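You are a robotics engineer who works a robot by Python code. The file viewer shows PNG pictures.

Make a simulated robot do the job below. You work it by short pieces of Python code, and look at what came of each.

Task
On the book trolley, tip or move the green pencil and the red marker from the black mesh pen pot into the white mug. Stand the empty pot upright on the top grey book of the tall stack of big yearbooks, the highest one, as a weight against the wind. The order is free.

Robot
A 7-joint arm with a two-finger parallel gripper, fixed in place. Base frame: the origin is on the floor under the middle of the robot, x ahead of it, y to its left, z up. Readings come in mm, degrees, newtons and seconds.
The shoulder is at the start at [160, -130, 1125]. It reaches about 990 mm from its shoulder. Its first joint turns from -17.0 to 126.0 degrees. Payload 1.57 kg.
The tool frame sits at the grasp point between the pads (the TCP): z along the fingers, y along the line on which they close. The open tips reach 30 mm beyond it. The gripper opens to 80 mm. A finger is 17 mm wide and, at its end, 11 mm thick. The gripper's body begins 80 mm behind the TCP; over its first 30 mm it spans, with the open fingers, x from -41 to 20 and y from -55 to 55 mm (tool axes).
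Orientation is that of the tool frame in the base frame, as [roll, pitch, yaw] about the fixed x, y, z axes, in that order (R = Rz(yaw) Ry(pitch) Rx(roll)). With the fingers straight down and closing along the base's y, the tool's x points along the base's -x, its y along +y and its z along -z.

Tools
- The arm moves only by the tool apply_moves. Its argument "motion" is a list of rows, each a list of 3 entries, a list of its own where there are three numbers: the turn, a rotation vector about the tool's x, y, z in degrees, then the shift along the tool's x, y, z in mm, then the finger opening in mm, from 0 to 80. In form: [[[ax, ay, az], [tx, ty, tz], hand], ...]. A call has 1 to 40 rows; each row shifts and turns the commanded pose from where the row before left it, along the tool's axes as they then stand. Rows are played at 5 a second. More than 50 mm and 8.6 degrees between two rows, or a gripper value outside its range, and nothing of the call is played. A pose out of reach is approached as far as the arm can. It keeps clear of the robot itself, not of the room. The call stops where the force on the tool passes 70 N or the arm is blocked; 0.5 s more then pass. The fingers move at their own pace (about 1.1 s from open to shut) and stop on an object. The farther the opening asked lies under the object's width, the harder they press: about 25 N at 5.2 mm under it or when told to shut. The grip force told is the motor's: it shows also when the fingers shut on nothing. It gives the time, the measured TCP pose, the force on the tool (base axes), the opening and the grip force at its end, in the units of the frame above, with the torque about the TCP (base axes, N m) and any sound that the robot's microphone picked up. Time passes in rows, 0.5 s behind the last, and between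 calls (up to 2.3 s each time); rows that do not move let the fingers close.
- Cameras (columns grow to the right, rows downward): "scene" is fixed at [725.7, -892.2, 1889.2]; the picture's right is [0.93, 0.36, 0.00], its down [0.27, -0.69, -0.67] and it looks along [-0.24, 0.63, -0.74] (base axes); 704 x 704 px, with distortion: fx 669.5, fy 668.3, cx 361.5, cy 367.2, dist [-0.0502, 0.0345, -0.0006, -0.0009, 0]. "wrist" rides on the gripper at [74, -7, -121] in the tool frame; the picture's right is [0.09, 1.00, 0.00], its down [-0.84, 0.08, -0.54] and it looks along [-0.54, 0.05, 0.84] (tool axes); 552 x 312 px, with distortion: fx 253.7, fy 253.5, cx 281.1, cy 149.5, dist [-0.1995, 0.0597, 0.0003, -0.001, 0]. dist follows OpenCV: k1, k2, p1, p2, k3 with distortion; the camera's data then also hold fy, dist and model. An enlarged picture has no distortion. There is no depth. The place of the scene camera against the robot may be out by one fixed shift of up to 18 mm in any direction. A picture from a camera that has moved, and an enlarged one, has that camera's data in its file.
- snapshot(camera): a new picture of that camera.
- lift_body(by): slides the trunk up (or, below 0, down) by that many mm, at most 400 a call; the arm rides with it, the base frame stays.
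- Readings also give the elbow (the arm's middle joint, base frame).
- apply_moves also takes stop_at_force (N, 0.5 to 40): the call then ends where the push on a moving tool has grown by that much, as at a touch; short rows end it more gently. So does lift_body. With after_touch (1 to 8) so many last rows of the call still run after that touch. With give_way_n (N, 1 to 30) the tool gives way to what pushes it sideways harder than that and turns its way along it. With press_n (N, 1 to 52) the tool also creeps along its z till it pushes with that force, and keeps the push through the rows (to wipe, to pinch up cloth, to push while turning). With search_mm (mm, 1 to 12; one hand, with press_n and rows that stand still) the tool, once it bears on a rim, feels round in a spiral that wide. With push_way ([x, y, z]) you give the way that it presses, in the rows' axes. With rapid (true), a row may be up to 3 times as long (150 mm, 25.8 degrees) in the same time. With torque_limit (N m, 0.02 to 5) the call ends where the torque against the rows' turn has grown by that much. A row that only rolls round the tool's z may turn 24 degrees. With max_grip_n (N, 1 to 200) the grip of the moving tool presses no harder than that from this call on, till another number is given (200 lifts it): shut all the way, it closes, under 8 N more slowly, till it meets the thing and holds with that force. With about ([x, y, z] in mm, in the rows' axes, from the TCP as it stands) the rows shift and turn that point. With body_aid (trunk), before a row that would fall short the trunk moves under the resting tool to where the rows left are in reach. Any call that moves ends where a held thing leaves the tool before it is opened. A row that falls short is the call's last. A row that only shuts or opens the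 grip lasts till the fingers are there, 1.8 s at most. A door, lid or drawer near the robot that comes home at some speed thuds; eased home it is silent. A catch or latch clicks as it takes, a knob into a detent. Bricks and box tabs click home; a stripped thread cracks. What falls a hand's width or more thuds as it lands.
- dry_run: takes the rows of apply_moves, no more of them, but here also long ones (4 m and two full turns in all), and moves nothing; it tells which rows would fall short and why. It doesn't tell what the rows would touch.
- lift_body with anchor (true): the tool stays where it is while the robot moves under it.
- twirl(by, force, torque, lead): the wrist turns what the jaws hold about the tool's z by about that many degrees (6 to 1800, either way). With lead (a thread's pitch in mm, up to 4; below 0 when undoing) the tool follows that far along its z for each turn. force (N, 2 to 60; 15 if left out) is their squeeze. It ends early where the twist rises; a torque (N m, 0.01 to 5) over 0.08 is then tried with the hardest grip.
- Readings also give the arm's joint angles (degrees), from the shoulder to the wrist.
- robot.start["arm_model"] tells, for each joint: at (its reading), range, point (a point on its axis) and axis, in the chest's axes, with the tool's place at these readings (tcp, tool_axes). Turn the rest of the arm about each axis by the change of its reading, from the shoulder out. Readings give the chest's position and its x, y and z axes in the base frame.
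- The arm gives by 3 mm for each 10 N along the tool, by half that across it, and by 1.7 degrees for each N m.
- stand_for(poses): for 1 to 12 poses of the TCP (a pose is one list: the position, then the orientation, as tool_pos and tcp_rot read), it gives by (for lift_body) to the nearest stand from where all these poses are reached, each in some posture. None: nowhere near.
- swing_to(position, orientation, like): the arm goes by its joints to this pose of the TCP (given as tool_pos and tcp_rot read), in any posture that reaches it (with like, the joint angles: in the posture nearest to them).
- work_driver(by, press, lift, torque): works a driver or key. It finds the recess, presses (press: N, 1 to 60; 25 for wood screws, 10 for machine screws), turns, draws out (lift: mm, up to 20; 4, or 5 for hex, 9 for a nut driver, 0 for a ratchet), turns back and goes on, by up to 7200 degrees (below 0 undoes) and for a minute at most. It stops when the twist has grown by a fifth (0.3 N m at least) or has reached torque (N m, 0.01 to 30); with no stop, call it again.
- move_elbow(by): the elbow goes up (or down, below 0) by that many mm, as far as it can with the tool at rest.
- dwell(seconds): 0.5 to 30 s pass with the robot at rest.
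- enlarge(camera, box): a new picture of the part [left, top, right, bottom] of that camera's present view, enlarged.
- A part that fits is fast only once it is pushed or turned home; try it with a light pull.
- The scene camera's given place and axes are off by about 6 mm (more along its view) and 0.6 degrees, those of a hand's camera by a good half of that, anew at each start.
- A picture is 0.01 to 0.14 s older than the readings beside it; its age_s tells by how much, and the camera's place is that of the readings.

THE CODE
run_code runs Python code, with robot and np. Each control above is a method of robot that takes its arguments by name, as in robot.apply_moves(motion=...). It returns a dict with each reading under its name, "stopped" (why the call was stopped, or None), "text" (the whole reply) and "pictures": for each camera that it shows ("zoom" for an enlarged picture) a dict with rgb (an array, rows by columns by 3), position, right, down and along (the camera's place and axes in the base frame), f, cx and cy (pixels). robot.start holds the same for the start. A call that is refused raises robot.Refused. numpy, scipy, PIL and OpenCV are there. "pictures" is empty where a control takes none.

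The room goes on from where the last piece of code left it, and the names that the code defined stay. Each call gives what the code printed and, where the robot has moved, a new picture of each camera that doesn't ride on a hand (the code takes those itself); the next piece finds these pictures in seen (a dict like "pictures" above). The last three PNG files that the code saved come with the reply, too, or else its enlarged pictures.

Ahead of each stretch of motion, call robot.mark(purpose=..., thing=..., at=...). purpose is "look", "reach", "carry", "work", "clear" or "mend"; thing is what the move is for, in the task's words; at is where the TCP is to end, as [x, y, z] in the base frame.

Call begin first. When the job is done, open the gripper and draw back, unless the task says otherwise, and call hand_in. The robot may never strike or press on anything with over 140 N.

Request:
begin()

```text
The code runs in /workdir/runs/start0.
time_s: 0.0
tool_pos: [433.5, -20.6, 1434.0]
tcp_rot: [-180.0, 0.0, -180.0]
contact_force: [0.6, -0.7, 0.2]
moment: [0.01, -0.01, 0.02]
gripper_width: 80.1
grip_force: 0.0
joint angles: [9.3, -12.6, 22.6, 86.1, 5.0, 105.5, 14.1]
elbow: [114.1, -107.5, 1524.9]
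trunk travel left (down, up): [-700.0, 90.0]
chest position: [159.6, 0.1, 1125.4]
chest axes: [[1.0, 0.0004, -0.0003], [-0.0004, 1.0, -0.0003], [0.0003, 0.0003, 1.0]]
at 0 s; pictures: scene
```

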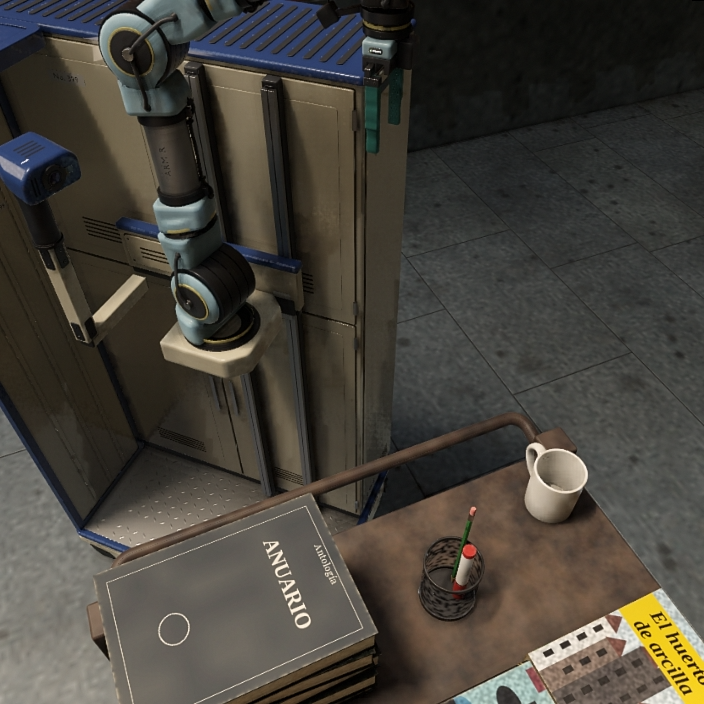

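```python
import numpy as np, cv2
from PIL import Image
print(robot.start.keys())
print(robot.start['arm_model'])
print(robot.start['text'])
w=robot.snapshot(camera='wrist')
print({k:v for k,v in w['pictures']['wrist'].items() if k!='rgb'})
Image.fromarray(w['pictures']['wrist']['rgb']).resize((1104,624)).save('w0.png')
z=robot.enlarge(camera='scene',box=[400,420,600,640])
print({k:v for k,v in z['pictures']['zoom'].items() if k!='rgb'})
Image.fromarray(z['pictures']['zoom']['rgb']).save('z0.png')
print({k:v for k,v in robot.start['pictures']['scene'].items() if k!='rgb'})
```

```text
dict_keys(['stopped', 'text', 'time_s', 'tool_pos', 'tcp_rot', 'contact_force', 'moment', 'gripper_width', 'grip_force', 'joint angles', 'elbow', 'trunk travel left (down, up)', 'chest position', 'chest axes', 'pictures', 'arm_model'])
{'at': [9.27, -12.63, 22.57, 86.14, 5.01, 105.49, 14.14], 'range': [[-15.0, 124.0], [-18.0, 155.0], [-147.0, 147.0], [2.0, 147.0], [-164.0, 164.0], [-115.0, 115.0], [-172.0, 172.0]], 'point': [[-0.3, -130.3, -99.6], [-0.3, -130.3, 0.4], [-26.4, -126.1, 118.3], [-50.2, -107.1, 401.3], [45.7, -79.4, 469.4], [272.6, -22.2, 534.4], [272.6, -22.2, 464.4]], 'axis': [[0.0003, 0.0003, -1.0], [0.161, 0.987, 0.0003], [-0.2161, 0.0349, 0.9757], [-0.221, 0.9717, -0.0837], [0.9343, 0.2355, 0.2675], [-0.2445, 0.9696, 0.0004], [0.0003, 0.0004, -1.0]], 'slides': [False, False, False, False, False, False, False], 'tcp': [272.7, -22.1, 309.4], 'tool_axes': [[-1.0, -0.0003, -0.0003], [-0.0003, 1.0, 0.0004], [0.0003, 0.0004, -1.0]]}
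time_s: 0.0
tool_pos: [433.5, -20.6, 1434.0]
tcp_rot: [-180.0, 0.0, -180.0]
contact_force: [0.6, -0.7, 0.2]
moment: [0.01, -0.01, 0.02]
gripper_width: 80.1
grip_force: 0.0
joint angles: [9.3, -12.6, 22.6, 86.1, 5.0, 105.5, 14.1]
elbow: [114.1, -107.5, 1524.9]
trunk travel left (down, up): [-700.0, 90.0]
chest position: [159.6, 0.1, 1125.4]
chest axes: [[1.0, 0.0004, -0.0003], [-0.0004, 1.0, -0.0003], [0.0003, 0.0003, 1.0]]
{'position': array([ 359.7,  -28. , 1554.2]), 'right': array([-9.140e-02,  9.958e-01,  7.000e-04]), 'down': array([0.8368, 0.0764, 0.5423]), 'along': array([ 0.5399,  0.0502, -0.8402]), 'f': 253.7, 'cx': 281.1, 'cy': 149.5, 'fy': 253.5, 'dist': array([-0.1995,  0.0597,  0.0003, -0.001 ,  0.    ]), 'model': 'radial', 'age_s': 0.035}
{'position': array([ 725.7, -892.2, 1889.2]), 'right': array([0.9328, 0.3604, 0.    ]), 'down': array([ 0.2664, -0.6896, -0.6734]), 'along': array([-0.2427,  0.6282, -0.7392]), 'f': 2102.3, 'cx': -88.3, 'cy': -166.2, 'age_s': 0.081}
{'position': array([ 725.7, -892.2, 1889.2]), 'right': array([0.9328, 0.3604, 0.    ]), 'down': array([ 0.2664, -0.6896, -0.6734]), 'along': array([-0.2427,  0.6282, -0.7392]), 'f': 669.5, 'cx': 361.5, 'cy': 367.2, 'fy': 668.3, 'dist': array([-0.0502,  0.0345, -0.0006, -0.0009,  0.    ]), 'model': 'radial', 'age_s': 0.081}
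at 0 s; pictures: w0.png, z0.png
```

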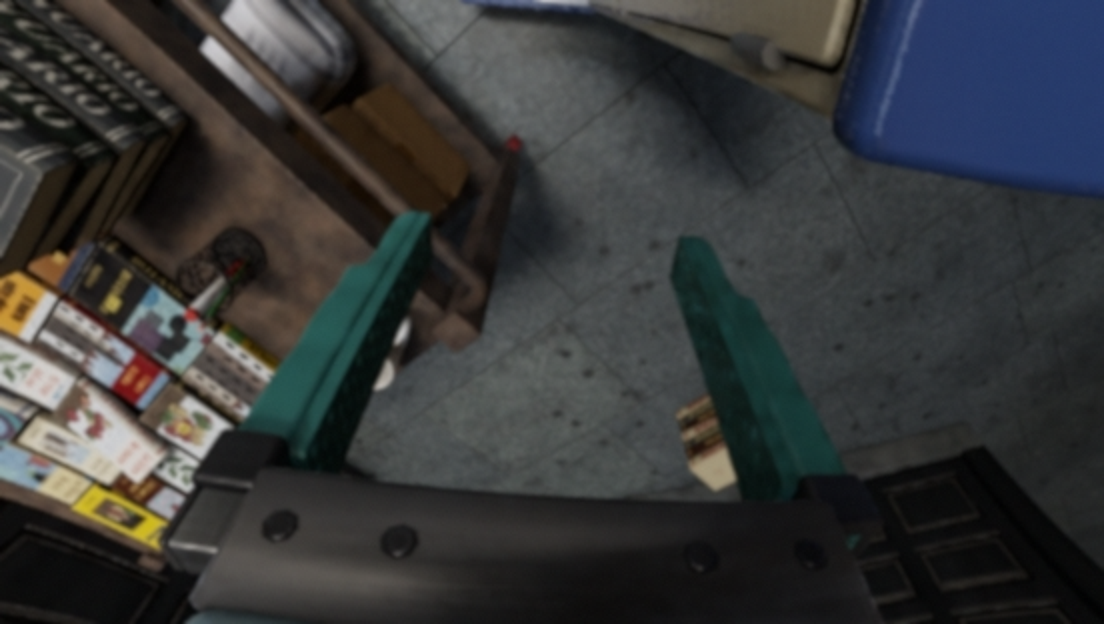

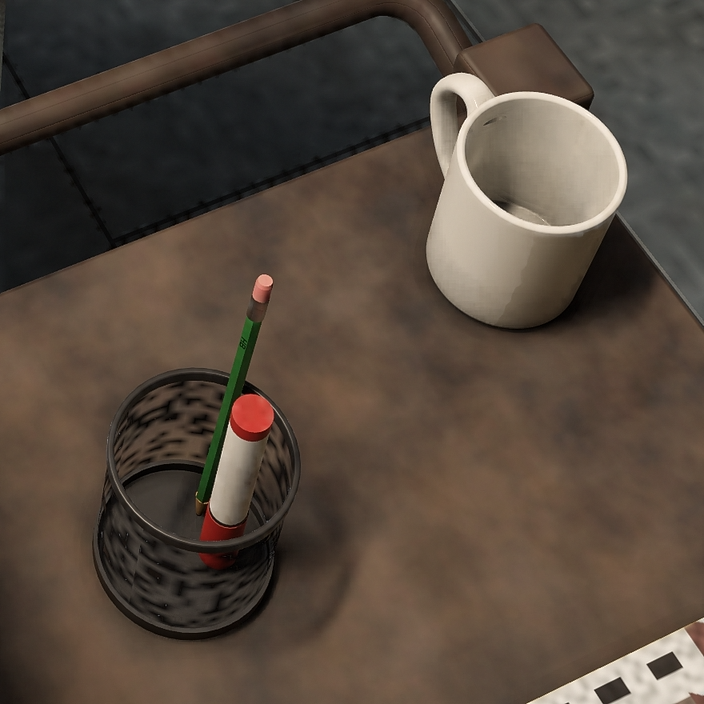

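```python
from scipy.spatial.transform import Rotation as Rot
def ray(cam,u,v):
    K=np.array([[cam['f'],0,cam['cx']],[0,cam.get('fy',cam['f']),cam['cy']],[0,0,1.]])
    d=np.array(cam['dist'],float) if 'dist' in cam else np.zeros(5)
    p=cv2.undistortPointsIter(np.array([[[u,v]]],float),K,d,None,None,(3,100,1e-9))[0,0]
    r=p[0]*np.array(cam['right'])+p[1]*np.array(cam['down'])+np.array(cam['along'])
    return np.array(cam['position'],float), r/np.linalg.norm(r)
def proj(cam,P):
    P=np.atleast_2d(P).astype(float)-cam['position']
    c=np.stack([P@cam['right'],P@cam['down'],P@cam['along']],1)
    K=np.array([[cam['f'],0,cam['cx']],[0,cam.get('fy',cam['f']),cam['cy']],[0,0,1.]])
    d=np.array(cam['dist'],float) if 'dist' in cam else np.zeros(5)
    return cv2.projectPoints(c,np.zeros(3),np.zeros(3),K,d)[0][:,0]
def onz(cam,u,v,z):
    o,r=ray(cam,u,v); return o+r*(z-o[2])/r[2]
def tri(*obs):
    A=np.zeros((3,3));b=np.zeros(3);rs=[]
    for c,u,v in obs:
        o,r=ray(c,u,v);M=np.eye(3)-np.outer(r,r);A+=M;b+=M@o;rs.append((o,M))
    P=np.linalg.solve(A,b)
    return P.round(1),[round(float(np.linalg.norm(M@(P-o))),1) for o,M in rs]
S0=robot.start['pictures']['scene']; W0=w['pictures']['wrist']; Z0=z['pictures']['zoom']
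def zoom(camera,box,name):
    r=robot.enlarge(camera=camera,box=box)['pictures']['zoom']
    Image.fromarray(r['rgb']).save(name); print(name,r['rgb'].shape,r['f'],r['cx'],r['cy']); return r
WZ1=zoom('wrist',[70,95,160,185],'wz1.png')
WZ2=zoom('wrist',[0,0,280,260],'wz2.png')
SZ2=zoom('scene',[70,404,400,704],'sz2.png')
```

```text
wz1.png (315, 552, 3) 765.3 835.8 190.9
wz2.png (315, 552, 3) 259.8 352.3 180.2
sz2.png (704, 704, 3) 1407.3 621.7 -47.3
at 0 s; pictures: wz1.png, wz2.png, sz2.png
```

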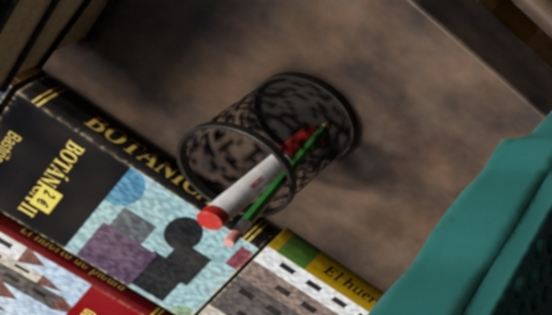

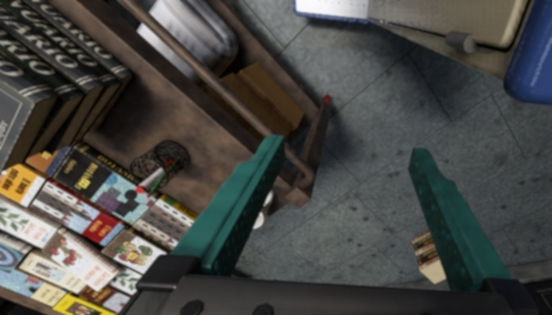

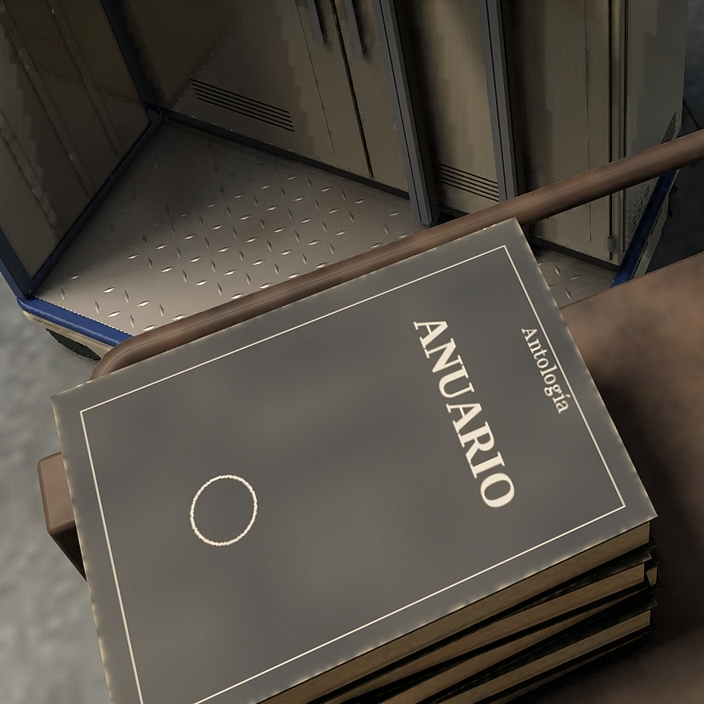

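```python
print('marker top',tri((Z0,252,413),(WZ1,209,218)))
print('pencil top',tri((Z0,264,281),(WZ1,229,241)))
print('pencil tip',tri((Z0,199,514),(WZ1,329,121)))
print('rim c',tri((Z0,203,459),(WZ1,237,171)))
print('base c',tri((Z0,185,549),(WZ1,305,120)))
print('book corner',tri((SZ2,516,218),(WZ2,55,91)), tri((SZ2,657,516),(WZ2,9,168)))
up=lambda c,n,s=3: Image.fromarray(c['rgb']).resize((c['rgb'].shape[1]*s,c['rgb'].shape[0]*s),Image.BICUBIC).save(n)
WZ3=zoom('wrist',[0,40,110,150],'wz3.png');up(WZ3,'wz3.png',2)
WZ4=zoom('wrist',[160,120,250,210],'wz4.png');up(WZ4,'wz4.png',2)
up(WZ1,'wz1.png',2)
```

```text
marker top (array([ 715.7, -459.6, 1091.2]), [6.9, 6.9])
pencil top (array([ 706.1, -419.4, 1126.9]), [7.3, 7.3])
pencil tip (array([ 704.2, -444.8,  955.8]), [7.9, 7.9])
rim c (array([ 701.7, -463.8, 1047.1]), [7.8, 7.8])
base c (array([ 703.3, -464.1,  958. ]), [8.4, 8.4])
book corner (array([ 501.3, -482.2, 1137.5]), [3.6, 3.6]) (array([ 646.9, -624.8, 1147.8]), [4.5, 4.5])
wz3.png (315, 552, 3) 608.7 825.8 313.2
wz4.png (315, 552, 3) 838.5 539.5 102.4
at 0 s; pictures: wz3.png, wz4.png, wz1.png
```

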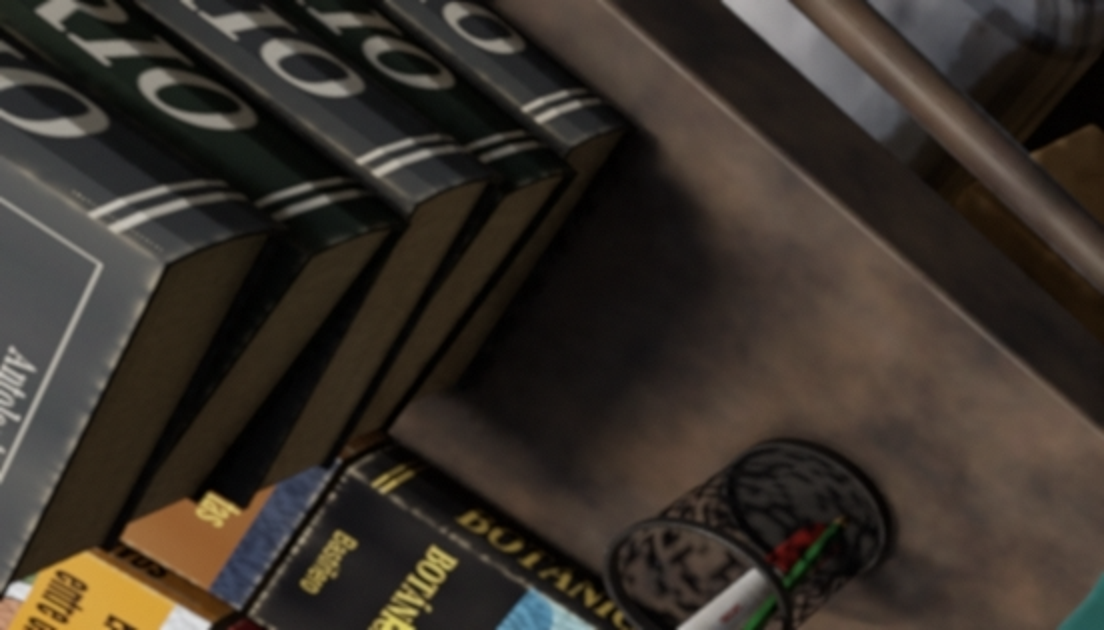

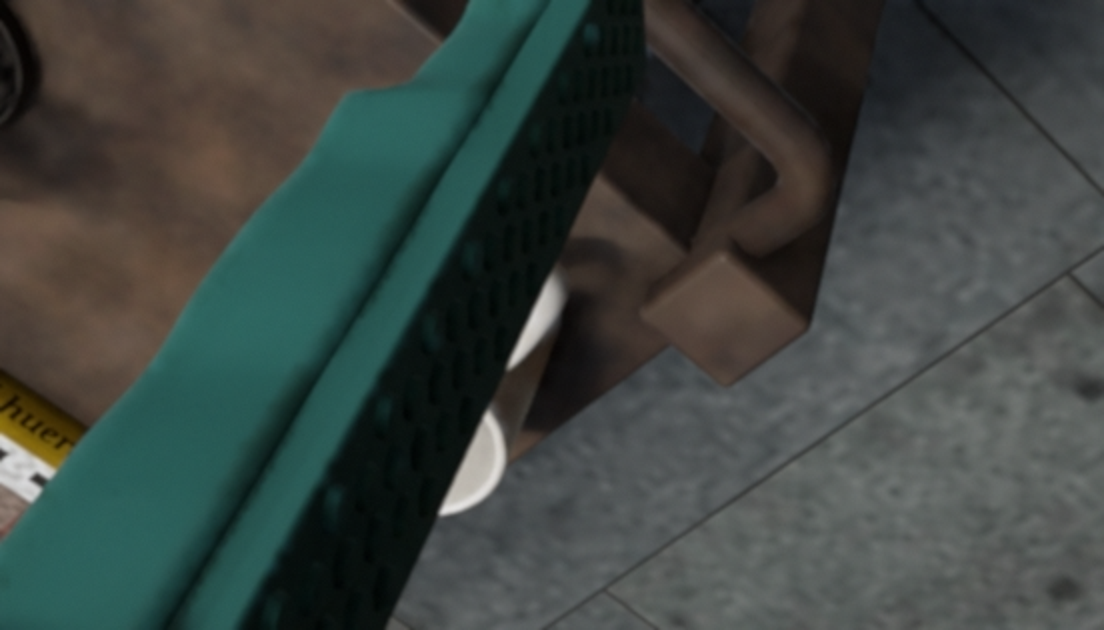

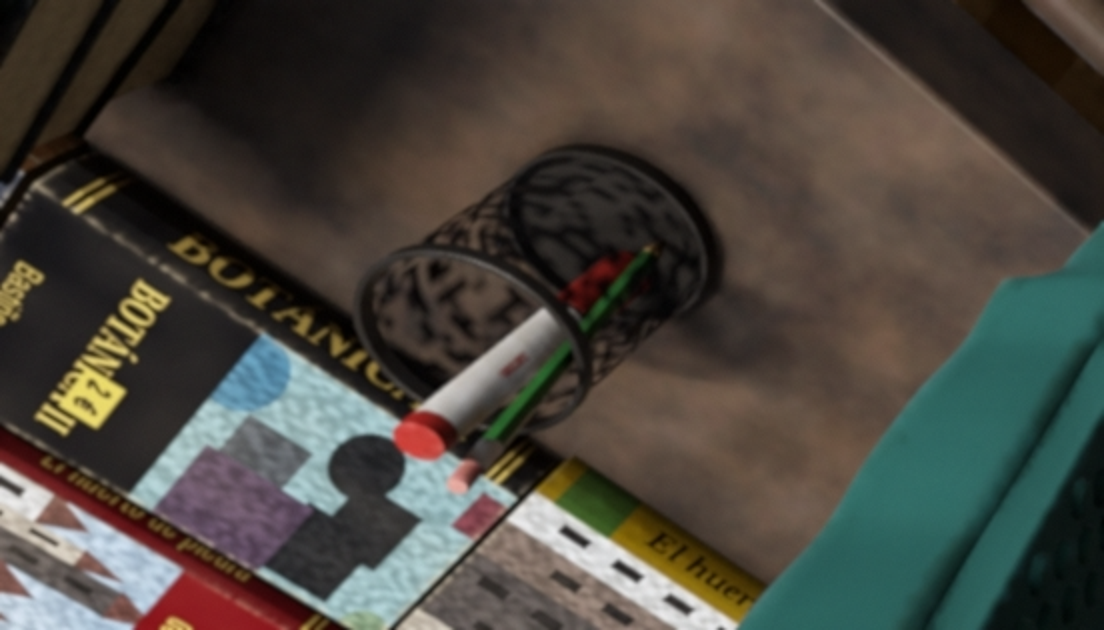

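```python
SZ3=zoom('scene',[320,40,440,160],'sz3.png')
SZ4=zoom('scene',[500,420,610,530],'sz4.png')
SZ5=zoom('scene',[395,500,520,625],'sz5.png')
T=np.array(robot.start['tool_pos'])
for s in (-1,1):
    for dx in (-8.5,8.5):
        print(s,dx,proj(SZ3,T+[dx,s*40,-30]),proj(SZ3,T+[dx,s*51,-30]))
```

```text
sz3.png (704, 704, 3) 3843.0 243.7 1900.5
sz4.png (704, 704, 3) 4204.6 -872.9 -332.1
sz5.png (704, 704, 3) 3694.5 -182.9 -736.0
-1 -8.5 [[321.1024343  583.94322854]] [[305.58169523 605.11620871]]
-1 8.5 [[385.59185687 596.54653664]] [[370.47577508 617.90450753]]
1 -8.5 [[427.55539663 438.72292372]] [[441.36520297 419.88395255]]
1 8.5 [[489.24355993 450.0938985 ]] [[502.68666694 431.09972448]]
at 0 s; pictures: sz3.png, sz4.png, sz5.png
```

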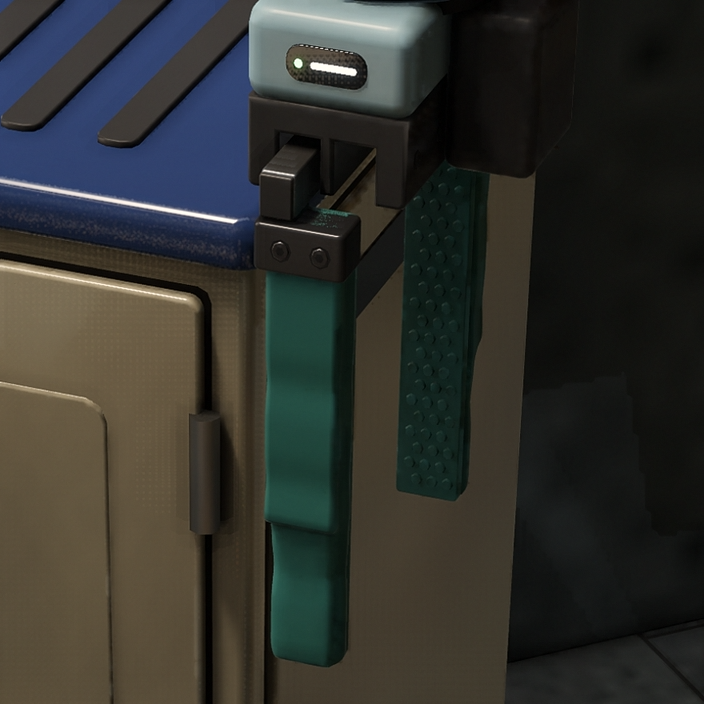

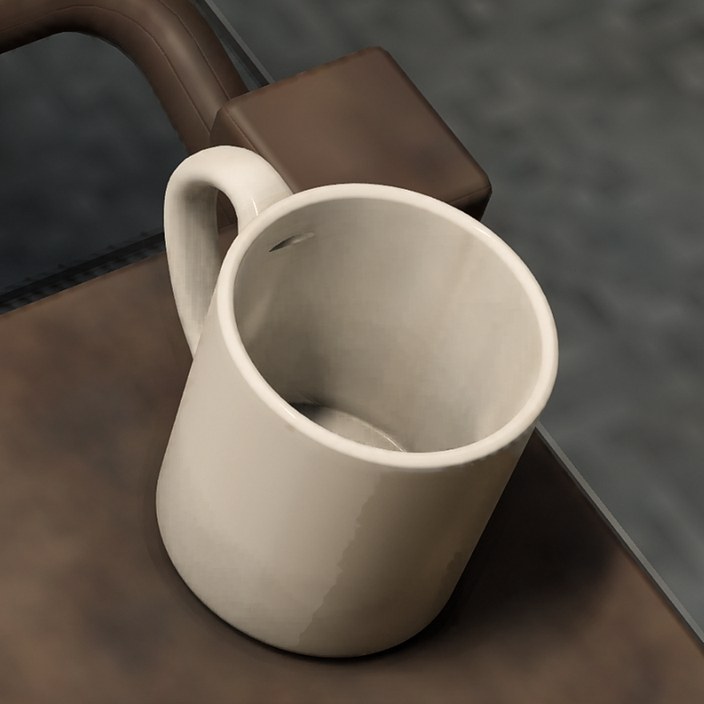

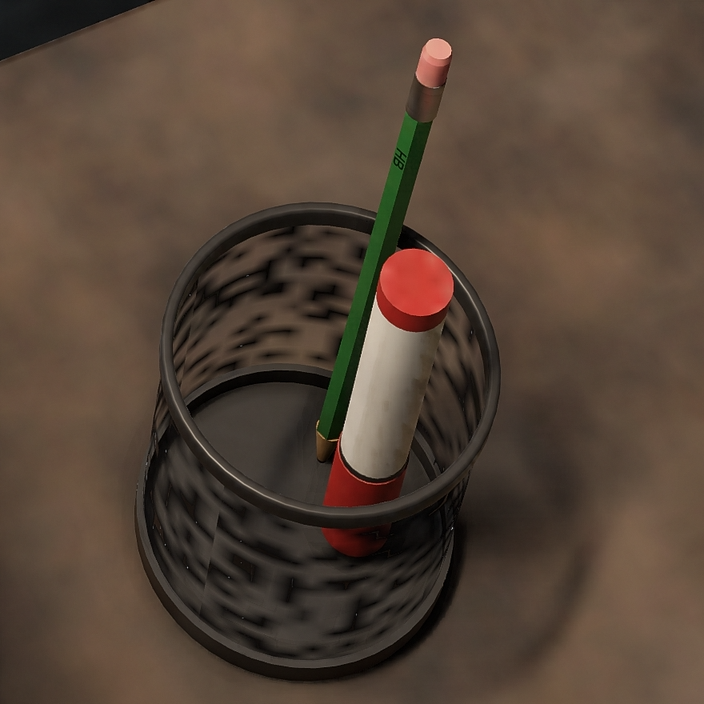

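```python
from scipy.optimize import least_squares
pts=[(T+[-8.5,40,-30],(397,490)),(T+[8.5,40,-30],(459,501)),(T+[-8.5,-51,-30],(271,655)),(T+[8.5,-51,-30],(336,667))]
def sh(c,d): 
    c=dict(c);c['position']=np.array(c['position'])+d;return c
f=lambda d: np.concatenate([(proj(sh(SZ3,d),P)[0]-uv) for P,uv in pts]+[d*0.1])
D=least_squares(f,np.zeros(3)).x;print(D,f(D).round(1))
s5=sh(SZ5,D);s4=sh(SZ4,D);s2=sh(SZ2,D)
print('marker top',tri((s5,416,283),(WZ1,209,218)))
print('pencil top',tri((s5,437,49),(WZ1,229,241)))
print('pencil tip',tri((s5,321,462),(WZ1,329,121)))
print('rim c',tri((s5,330,364),(WZ1,237,171)))
print('base c',tri((s5,296,518),(WZ1,305,120)))
print('book corner',tri((s2,516,218),(WZ3,82,132)), tri((s2,508,246),(WZ3,50,132)),tri((s2,657,516),(WZ3,4,293)))
print('post',tri((s4,382,47),(WZ4,405,163)),tri((s4,492,187),(WZ4,364,193)),tri((s4,216,108),(WZ4,361,126)))
def circ(P):
    P=np.array(P);A=np.c_[2*P[:,:2],np.ones(len(P))];s=np.linalg.lstsq(A,(P[:,:2]**2).sum(1),rcond=None)[0]
    r=np.sqrt(s[2]+s[0]**2+s[1]**2);return s[:2].round(1),round(r,1),(np.linalg.norm(P[:,:2]-s[:2],axis=1)-r).round(1)
rim=[(320,203),(160,340),(500,380),(345,527),(215,237),(215,477),(460,480),(450,267)]
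base=[(135,510),(305,680),(190,632),(420,622),(455,540)]
mrim=[(355,184),(217,300),(558,350),(420,468),(260,215),(265,400),(520,437),(500,238)]
mbase=[(157,505),(325,657),(210,605),(420,630)]
for zz in (1045,1055,1065): print('rim',zz,circ([onz(s5,*p,zz) for p in rim]),'mug',circ([onz(s4,*p,zz) for p in mrim]))
for zz in (950,960,970): print('base',zz,circ([onz(s5,*p,zz) for p in base]),'mug',circ([onz(s4,*p,zz) for p in mbase]))
```

```text
[ 7.01740097  3.89211157 13.11166519] [-1.2 -1.8 -2.2 -1.3  2.1  1.   1.2  1.9  0.7  0.4  1.3]
marker top (array([ 718.2, -454.4, 1095.3]), [1.4, 1.4])
pencil top (array([ 708.2, -413.7, 1131.6]), [1.6, 1.6])
pencil tip (array([ 706.6, -440.2,  960.1]), [2.9, 2.9])
rim c (array([ 704.1, -458.7, 1051.3]), [2.4, 2.4])
base c (array([ 705.2, -458.7,  963.2]), [3.4, 3.4])
book corner (array([ 512.5, -487.8, 1167.7]), [2.6, 2.6]) (array([ 515.1, -507.4, 1167.8]), [1.8, 1.8]) (array([ 650.4, -622.4, 1160.5]), [0.6, 0.6])
post (array([ 803.5, -104.3,  973.4]), [1.9, 1.9]) (array([ 839.6, -140.4,  973.3]), [2.4, 2.4]) (array([ 765.8, -141.5,  974.5]), [3.2, 3.2])
rim 1045 (array([ 701.2, -456.3]), np.float64(42.1), array([ 0.8, -0.6,  0. ,  0.2, -0.1,  0.3,  0. , -0.6])) mug (array([ 812.4, -249.4]), np.float64(40.5), array([ 0.1,  0.2, -0.4,  0.2, -0.3, -0.2,  0.1,  0.2]))
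rim 1055 (array([ 701.5, -461.3]), np.float64(41.6), array([ 0.8, -0.6,  0. ,  0.2, -0.1,  0.2,  0. , -0.6])) mug (array([ 811.5, -256.9]), np.float64(40.0), array([ 0.1,  0.2, -0.4,  0.2, -0.3, -0.2,  0.1,  0.2]))
rim 1065 (array([ 701.9, -466.4]), np.float64(41.2), array([ 0.8, -0.6,  0. ,  0.2, -0.1,  0.2,  0. , -0.6])) mug (array([ 810.6, -264.3]), np.float64(39.5), array([ 0.1,  0.2, -0.4,  0.2, -0.3, -0.2,  0.1,  0.2]))
base 950 (array([ 701.3, -455.3]), np.float64(42.2), array([-0.1,  0.5,  0. , -1. ,  0.6])) mug (array([ 812.7, -247.7]), np.float64(38.5), array([ 0.2,  0.4, -0.4, -0.2]))
base 960 (array([ 701.7, -459.8]), np.float64(41.8), array([-0.1,  0.5,  0. , -1. ,  0.6])) mug (array([ 811.8, -254.4]), np.float64(38.1), array([ 0.2,  0.4, -0.4, -0.2]))
base 970 (array([ 702. , -464.4]), np.float64(41.3), array([-0.1,  0.5,  0. , -0.9,  0.5])) mug (array([ 811. , -261.1]), np.float64(37.7), array([ 0.1,  0.4, -0.4, -0.2]))
at 0 s; pictures: none, as the robot has not moved
```

```python
from scipy.spatial.transform import Slerp
from scipy.interpolate import CubicSpline
def Rof(r): return Rot.from_euler('xyz',r['tcp_rot'],degrees=True)
def ori(zax,ydeg):
    zax=np.array(zax,float);zax/=np.linalg.norm(zax)
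    y=np.array([np.cos(np.radians(ydeg)),np.sin(np.radians(ydeg)),0]);y-=zax*(y@zax);y/=np.linalg.norm(y)
    return Rot.from_matrix(np.c_[np.cross(y,zax),y,zax])
last=robot.start
def state(): return np.array(last['tool_pos'],float),Rof(last)
def torows(p,R,poses):
    rows=[]
    for q,Q,g in poses:
        rows.append([(R.inv()*Q).as_rotvec(degrees=True).round(3).tolist(),R.inv().apply(q-p).round(3).tolist(),round(float(g),2)])
        p,R=q,Q
    return rows
def path(wps,g0,step=38,astep=6.5,blend=40,start=None,nmin=2):
    """wps: list of (pos,Rot,grip); rounded corners, eased ends"""
    p0,R0=start or state()
    P=[p0]+[np.array(w[0],float) for w in wps];Rs=[R0]+[w[1] for w in wps];G=[g0]+[w[2] for w in wps]
    L=[max(np.linalg.norm(P[i+1]-P[i]),np.degrees((Rs[i].inv()*Rs[i+1]).magnitude())*step/astep,1e-3) for i in range(len(wps))]
    S=np.r_[0,np.cumsum(L)];P=np.array(P);sl=Slerp(S,Rot.concatenate(Rs))
    lin=lambda s:np.array([np.interp(s,S,P[:,k]) for k in range(3)])
    def pos(s):
        for i in range(1,len(S)-1):
            b=min(blend,L[i-1]/2,L[i]/2)
            if abs(s-S[i])<b:
                t=(s-S[i]+b)/(2*b);return (1-t)**2*lin(S[i]-b)+2*t*(1-t)*P[i]+t*t*lin(S[i]+b)
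        return lin(s)
    n=nmin
    while True:
        v=np.array([min(1,(i+.7)/2.7,(n-i-.4)/3.2) for i in range(n)])
        if (v/v.sum()*S[-1]).max()<=step:break
        n+=1
    ss=np.minimum(np.cumsum(v)/v.sum()*S[-1],S[-1])
    poses=[(pos(s),sl(s),np.interp(s,S,G)) for s in ss]
    return torows(p0,R0,poses)
def show(r):
    for k in ('stopped','time_s','tool_pos','tcp_rot','contact_force','moment','gripper_width','grip_force','joint angles','elbow'): print(k,r.get(k),end='; ')
    print()
    for l in r['text'].split('\n'):
        if any(x in l.lower() for x in ('sound','heard','short','thud','click','left the')): print('  >>',l)
def go(rows,**k):
    global last
    last=robot.apply_moves(motion=rows,**k);show(last);return last
ptop=np.array([707.5,-414,1131.]);ptip=np.array([705,-440,959.]);pa=(ptop-ptip)/np.linalg.norm(ptop-ptip)
Rp=ori(-pa,30)
pre=ptop+pa*60
rows=path([(pre+pa*70+[-20,20,0],Rp,45),(pre,Rp,36)],80,blend=70)
print(len(rows),pre);print(robot.dry_run(motion=rows)['text'])
c=[onz(s2,*p,1165) for p in [(516,218),(657,516),(52,397)]];print(c,(c[1]+c[2])/2)
print('marker bottom',onz(s5,355,527,959))
bookc=(c[1]+c[2])/2
E=lambda R:R.as_euler('xyz',degrees=True).tolist()
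Rv=ori([0,0,-1],30)
print(robot.stand_for(poses=[list(pre)+E(Rp),[812,-235,1240]+E(Rp),[812,-253,1090]+E(Rv),[738,-438,1040]+E(Rv),[bookc[0]+35,bookc[1]+20,1250]+E(Rv),[bookc[0]+35,bookc[1]+20,1340]+E(Rv)])['text'])
```

```text
18 [ 708.36220781 -405.03303879 1190.31989721]
every row is in reach
[array([ 509.22897111, -487.25678194, 1165.        ]), array([ 650.36427712, -624.28868903, 1165.        ]), array([ 317.34341976, -683.34369099, 1165.        ])] [ 483.85384844 -653.81619001 1165.        ]
marker bottom [ 717.3254257  -455.35928699  959.        ]
by: None
at 0 s; pictures: scene
```

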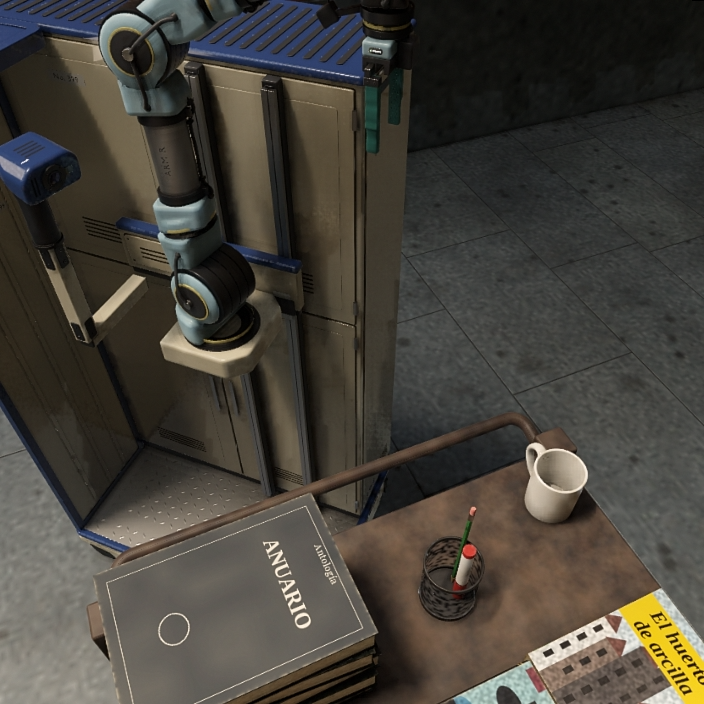

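```python
tests={'pre':list(pre)+E(Rp),'liftp':[710,-400,1230]+E(Rp),'mughi':[812,-225,1230]+E(Rp),'mughiV':[812,-253,1210]+E(Rv),'muglo':[812,-253,1090]+E(Rv),'pot':[738,-438,1040]+E(Rv),'pothi':[700,-480,1285]+E(Rv),'book':[519,-634,1250]+E(Rv),'book1290':[519,-634,1290]+E(Rv),'book1310':[519,-634,1310]+E(Rv),'book1340':[519,-634,1340]+E(Rv),'potN':[667,-479,1285]+E(Rv),'bookN':[450,-674,1310]+E(Rv)}
p0,R0=state()
for k,v in tests.items():
    v=[float(x) for x in v]
    print(k,robot.stand_for(poses=[v])['text'],'|',robot.dry_run(motion=torows(p0,R0,[(np.array(v[:3]),Rot.from_euler('xyz',v[3:],degrees=True),40)]))['text'])
```

```text
pre by: 0.0 | every row is in reach
liftp by: 0.0 | every row is in reach
mughi by: None | every row is in reach
mughiV by: None | every row is in reach
muglo by: 0.0 | every row is in reach
pot by: 0.0 | every row is in reach
pothi by: None | every row is in reach
book by: 0.0 | every row is in reach
book1290 by: None | every row is in reach
book1310 by: None | every row is in reach
book1340 by: None | every row is in reach
potN by: None | every row is in reach
bookN by: None | every row is in reach
at 0 s; pictures: scene
```

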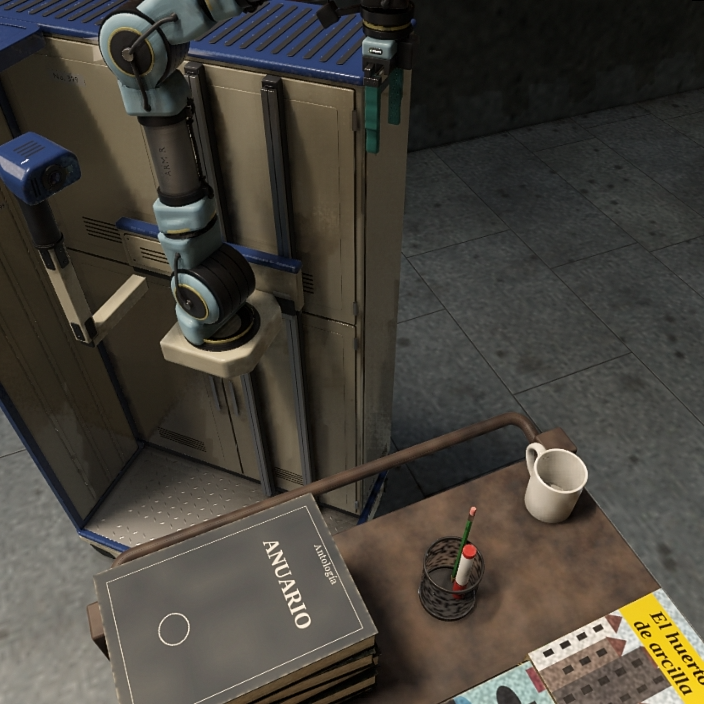

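```python
am=robot.start['arm_model'];q0=np.array(am['at']);rng=np.array(am['range'])
def fk(q,chest):
    R=Rot.identity();t=np.zeros(3)
    for i in range(7):
        a=np.array(am['axis'][i]);a/=np.linalg.norm(a);p=np.array(am['point'][i])
        r=Rot.from_rotvec(a*np.radians(q[i]-q0[i]));t=t+R.apply(p-r.apply(p));R=R*r
    return R.apply(am['tcp'])+t+chest,R*Rot.from_matrix(np.array(am['tool_axes']).T)
def ik(p,R,chest,qi):
    def f(q):
        a,B=fk(q,chest);return np.r_[a-p,(B*R.inv()).as_rotvec(degrees=True)*5,(q-qi)*0.003]
    s=least_squares(f,qi,bounds=(rng[:,0],rng[:,1]));return s.x.round(0),round(np.linalg.norm(s.fun[:6]),1)
for k,v in tests.items():
    print(k,*[ik(np.array(v[:3]),Rot.from_euler('xyz',v[3:],degrees=True),np.array([160,0,1125+h]),np.array([35,25,0,60,0,100,30.])) for h in (0,80)])
```

```text
pre (array([24., 32.,  0., 70., -9., 76., 39.]), np.float64(0.0)) (array([23., 34., -0., 79., -9., 64., 40.]), np.float64(0.0))
liftp (array([23., 31.,  0., 65., -8., 82., 38.]), np.float64(0.0)) (array([23., 33.,  0., 75., -9., 70., 40.]), np.float64(0.0))
mughi (array([ 5., 43., -1., 43., -8., 93., 54.]), np.float64(0.0)) (array([ 5., 42., -0., 58., -9., 80., 57.]), np.float64(0.0))
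mughiV (array([11., 44.,  2., 45., -1., 91., 50.]), np.float64(0.0)) (array([12., 44.,  2., 58., -2., 78., 50.]), np.float64(0.0))
muglo (array([12., 45.,  2., 63., -2., 73., 50.]), np.float64(0.0)) (array([11., 49.,  2., 68., -1., 63., 50.]), np.float64(0.0))
pot (array([29., 45.,  1., 69., -1., 65., 33.]), np.float64(0.0)) (array([29., 51.,  1., 73., -1., 56., 33.]), np.float64(0.0))
pothi (array([ 33.,  43.,   1.,  34.,  -1., 103.,  27.]), np.float64(0.0)) (array([33., 39.,  1., 54., -1., 86., 27.]), np.float64(0.0))
book (array([54., 35., -1., 55.,  1., 90.,  5.]), np.float64(0.0)) (array([54., 35., -1., 68.,  1., 77.,  5.]), np.float64(0.0))
book1290 (array([54., 36., -1., 46.,  0., 98.,  5.]), np.float64(0.0)) (array([54., 34., -1., 62.,  1., 84.,  5.]), np.float64(0.0))
book1310 (array([ 54.,  38.,  -0.,  39.,   0., 103.,   5.]), np.float64(0.0)) (array([54., 34., -1., 59.,  1., 87.,  5.]), np.float64(0.0))
book1340 (array([ 55.,  43.,   0.,  25.,  -0., 112.,   6.]), np.float64(0.0)) (array([54., 35., -1., 53.,  1., 92.,  5.]), np.float64(0.0))
potN (array([35., 35.,  1., 48., -1., 96., 26.]), np.float64(0.0)) (array([35., 34.,  1., 64., -1., 82., 26.]), np.float64(0.0))
bookN (array([ 61.,  37.,  -1.,  41.,   1., 102.,  -2.]), np.float64(0.0)) (array([61., 34., -2., 60.,  1., 87., -3.]), np.float64(0.0))
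at 0 s; pictures: none, as the robot has not moved
```

```python
robot.mark(purpose='reach',thing='green pencil',at=(ptop-pa*20).round(1).tolist())
go(rows)
print(pre,E(Rp))
def snap(name,s=2):
    c=robot.snapshot(camera='wrist')['pictures']['wrist'];up(c,name,s);return c
W1=snap('w1.png')
SZ6=zoom('scene',[420,420,580,580],'sz6.png')
```

```text
stopped None; time_s 4.6; tool_pos [706.7, -405.5, 1192.4]; tcp_rot [-175.1, 7.0, 119.8]; contact_force [0.0, -0.8, 0.0]; moment [0.0, -0.02, -0.06]; gripper_width 36.0; grip_force 0.0; joint angles [25.8, 31.4, 3.5, 70.3, -10.4, 75.9, 40.0]; elbow [379.0, -234.9, 1448.5]; 
[ 708.36220781 -405.03303879 1190.31989721] [-174.99920447320093, 7.048470555263056, 119.99999999999999]
sz6.png (704, 704, 3) 2901.4 -253.7 -229.7
at 5 s; pictures: scene, w1.png, sz6.png
```

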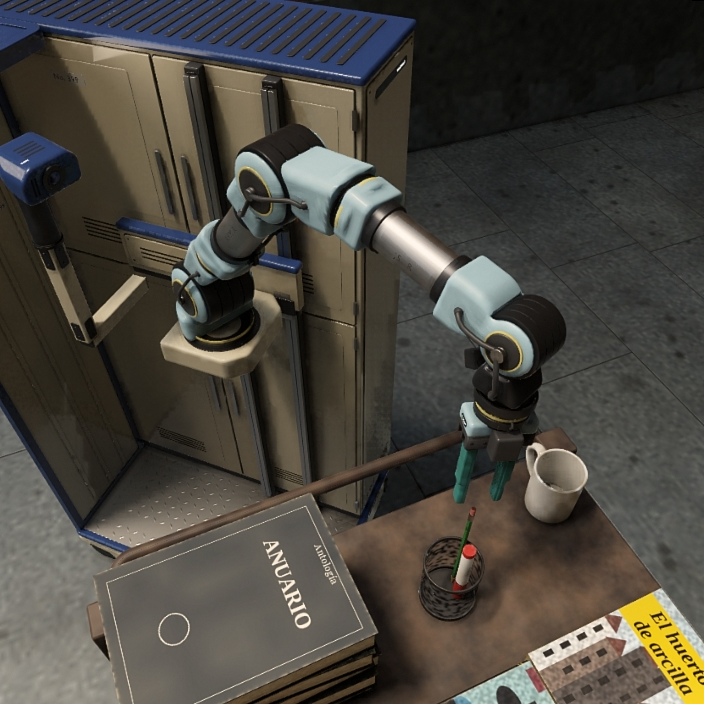

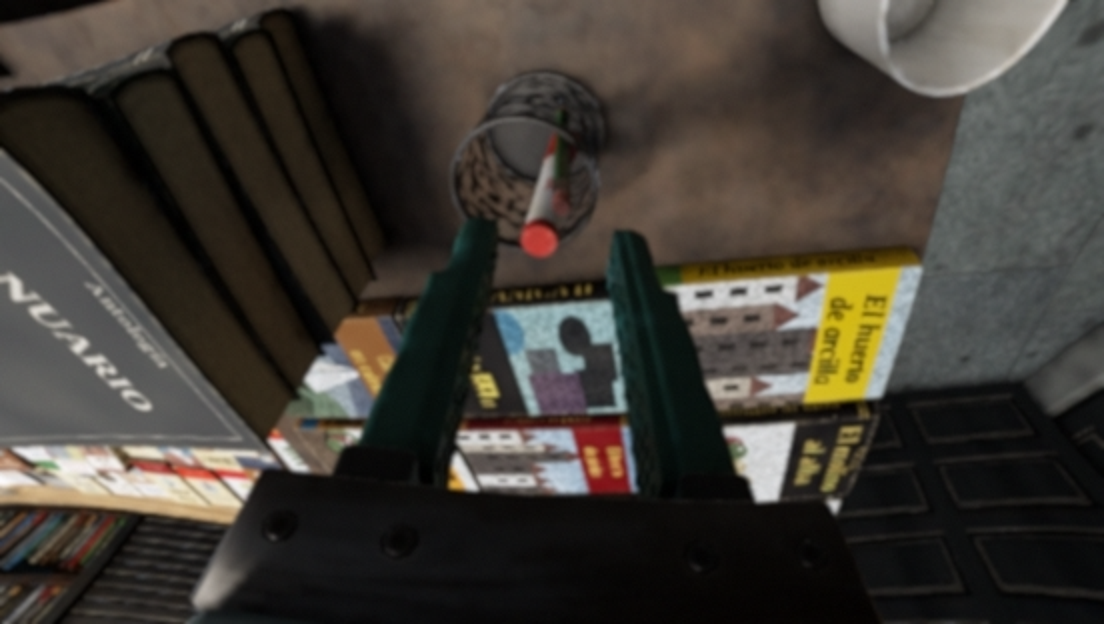

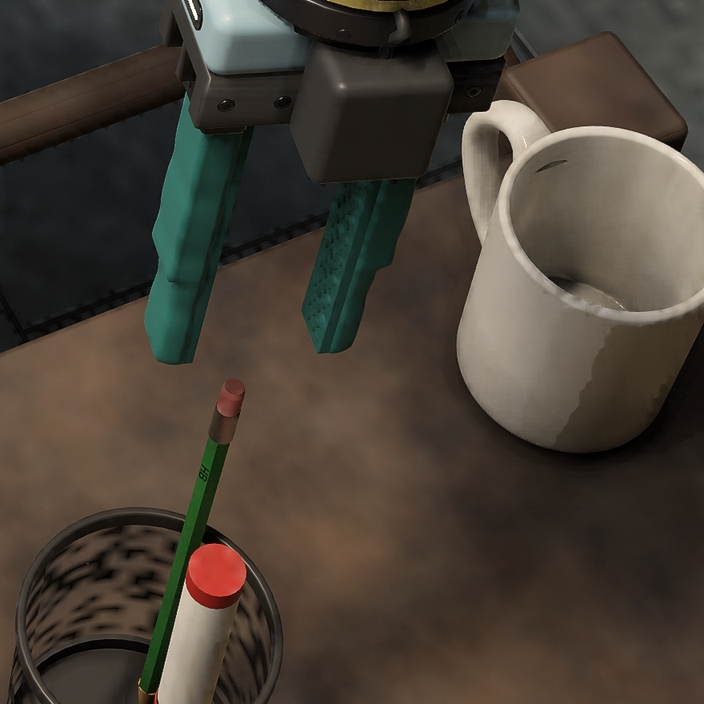

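```python
p,R=state()
tp=lambda v:p+R.apply(v)
for s in (-1,1):
    for dx in (-8.5,8.5):
        print(s,dx,proj(sh(SZ6,D),tp([dx,s*18,30])).round(),proj(sh(SZ6,D),tp([dx,s*29,30])).round(),proj(W1,tp([dx,s*18,30])).round()*2)
WZ5=zoom('wrist',[215,30,325,140],'wz5.png');up(WZ5,'wz5.png',2)
WZ6=zoom('wrist',[390,0,552,70],'wz6.png');up(WZ6,'wz6.png',2)
for s in (-1,1):
    for dx in (-8.5,8.5): print(s,dx,proj(WZ5,tp([dx,s*18,30])).round(1)*2)
print(proj(WZ5,[ptop,ptip,[718,-454,1095]])*2)
SZ7=zoom('scene',[440,465,520,545],'sz7.png')
for s in (-1,1):
    for dx in (-8.5,8.5):
        print(s,dx,proj(sh(SZ7,D),tp([dx,s*18,30])).round(),proj(sh(SZ7,D),tp([dx,s*29,30])).round())
```

```text
-1 -8.5 [[197. 346.]] [[161. 348.]] [[508. 258.]]
-1 8.5 [[182. 300.]] [[146. 303.]] [[510. 212.]]
1 -8.5 [[316. 336.]] [[351. 333.]] [[612. 266.]]
1 8.5 [[299. 291.]] [[334. 288.]] [[620. 220.]]
wz5.png (315, 552, 3) 678.7 307.6 339.8
wz6.png (315, 552, 3) 664.9 -303.5 501.6
-1 -8.5 [[467.8 568.6]]
-1 8.5 [[472.6 443. ]]
1 -8.5 [[751.2 592. ]]
1 8.5 [[771.8 469. ]]
[[628.86143773 423.01342271]
 [623.36556118 156.59955157]
 [568.91180061 513.44512325]]
sz7.png (704, 704, 3) 5809.0 -681.9 -852.4
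-1 -8.5 [[221. 299.]] [[148. 305.]]
-1 8.5 [[190. 208.]] [[118. 214.]]
1 -8.5 [[458. 280.]] [[530. 274.]]
1 8.5 [[424. 190.]] [[495. 184.]]
at 5 s; pictures: wz5.png, wz6.png, sz7.png
```

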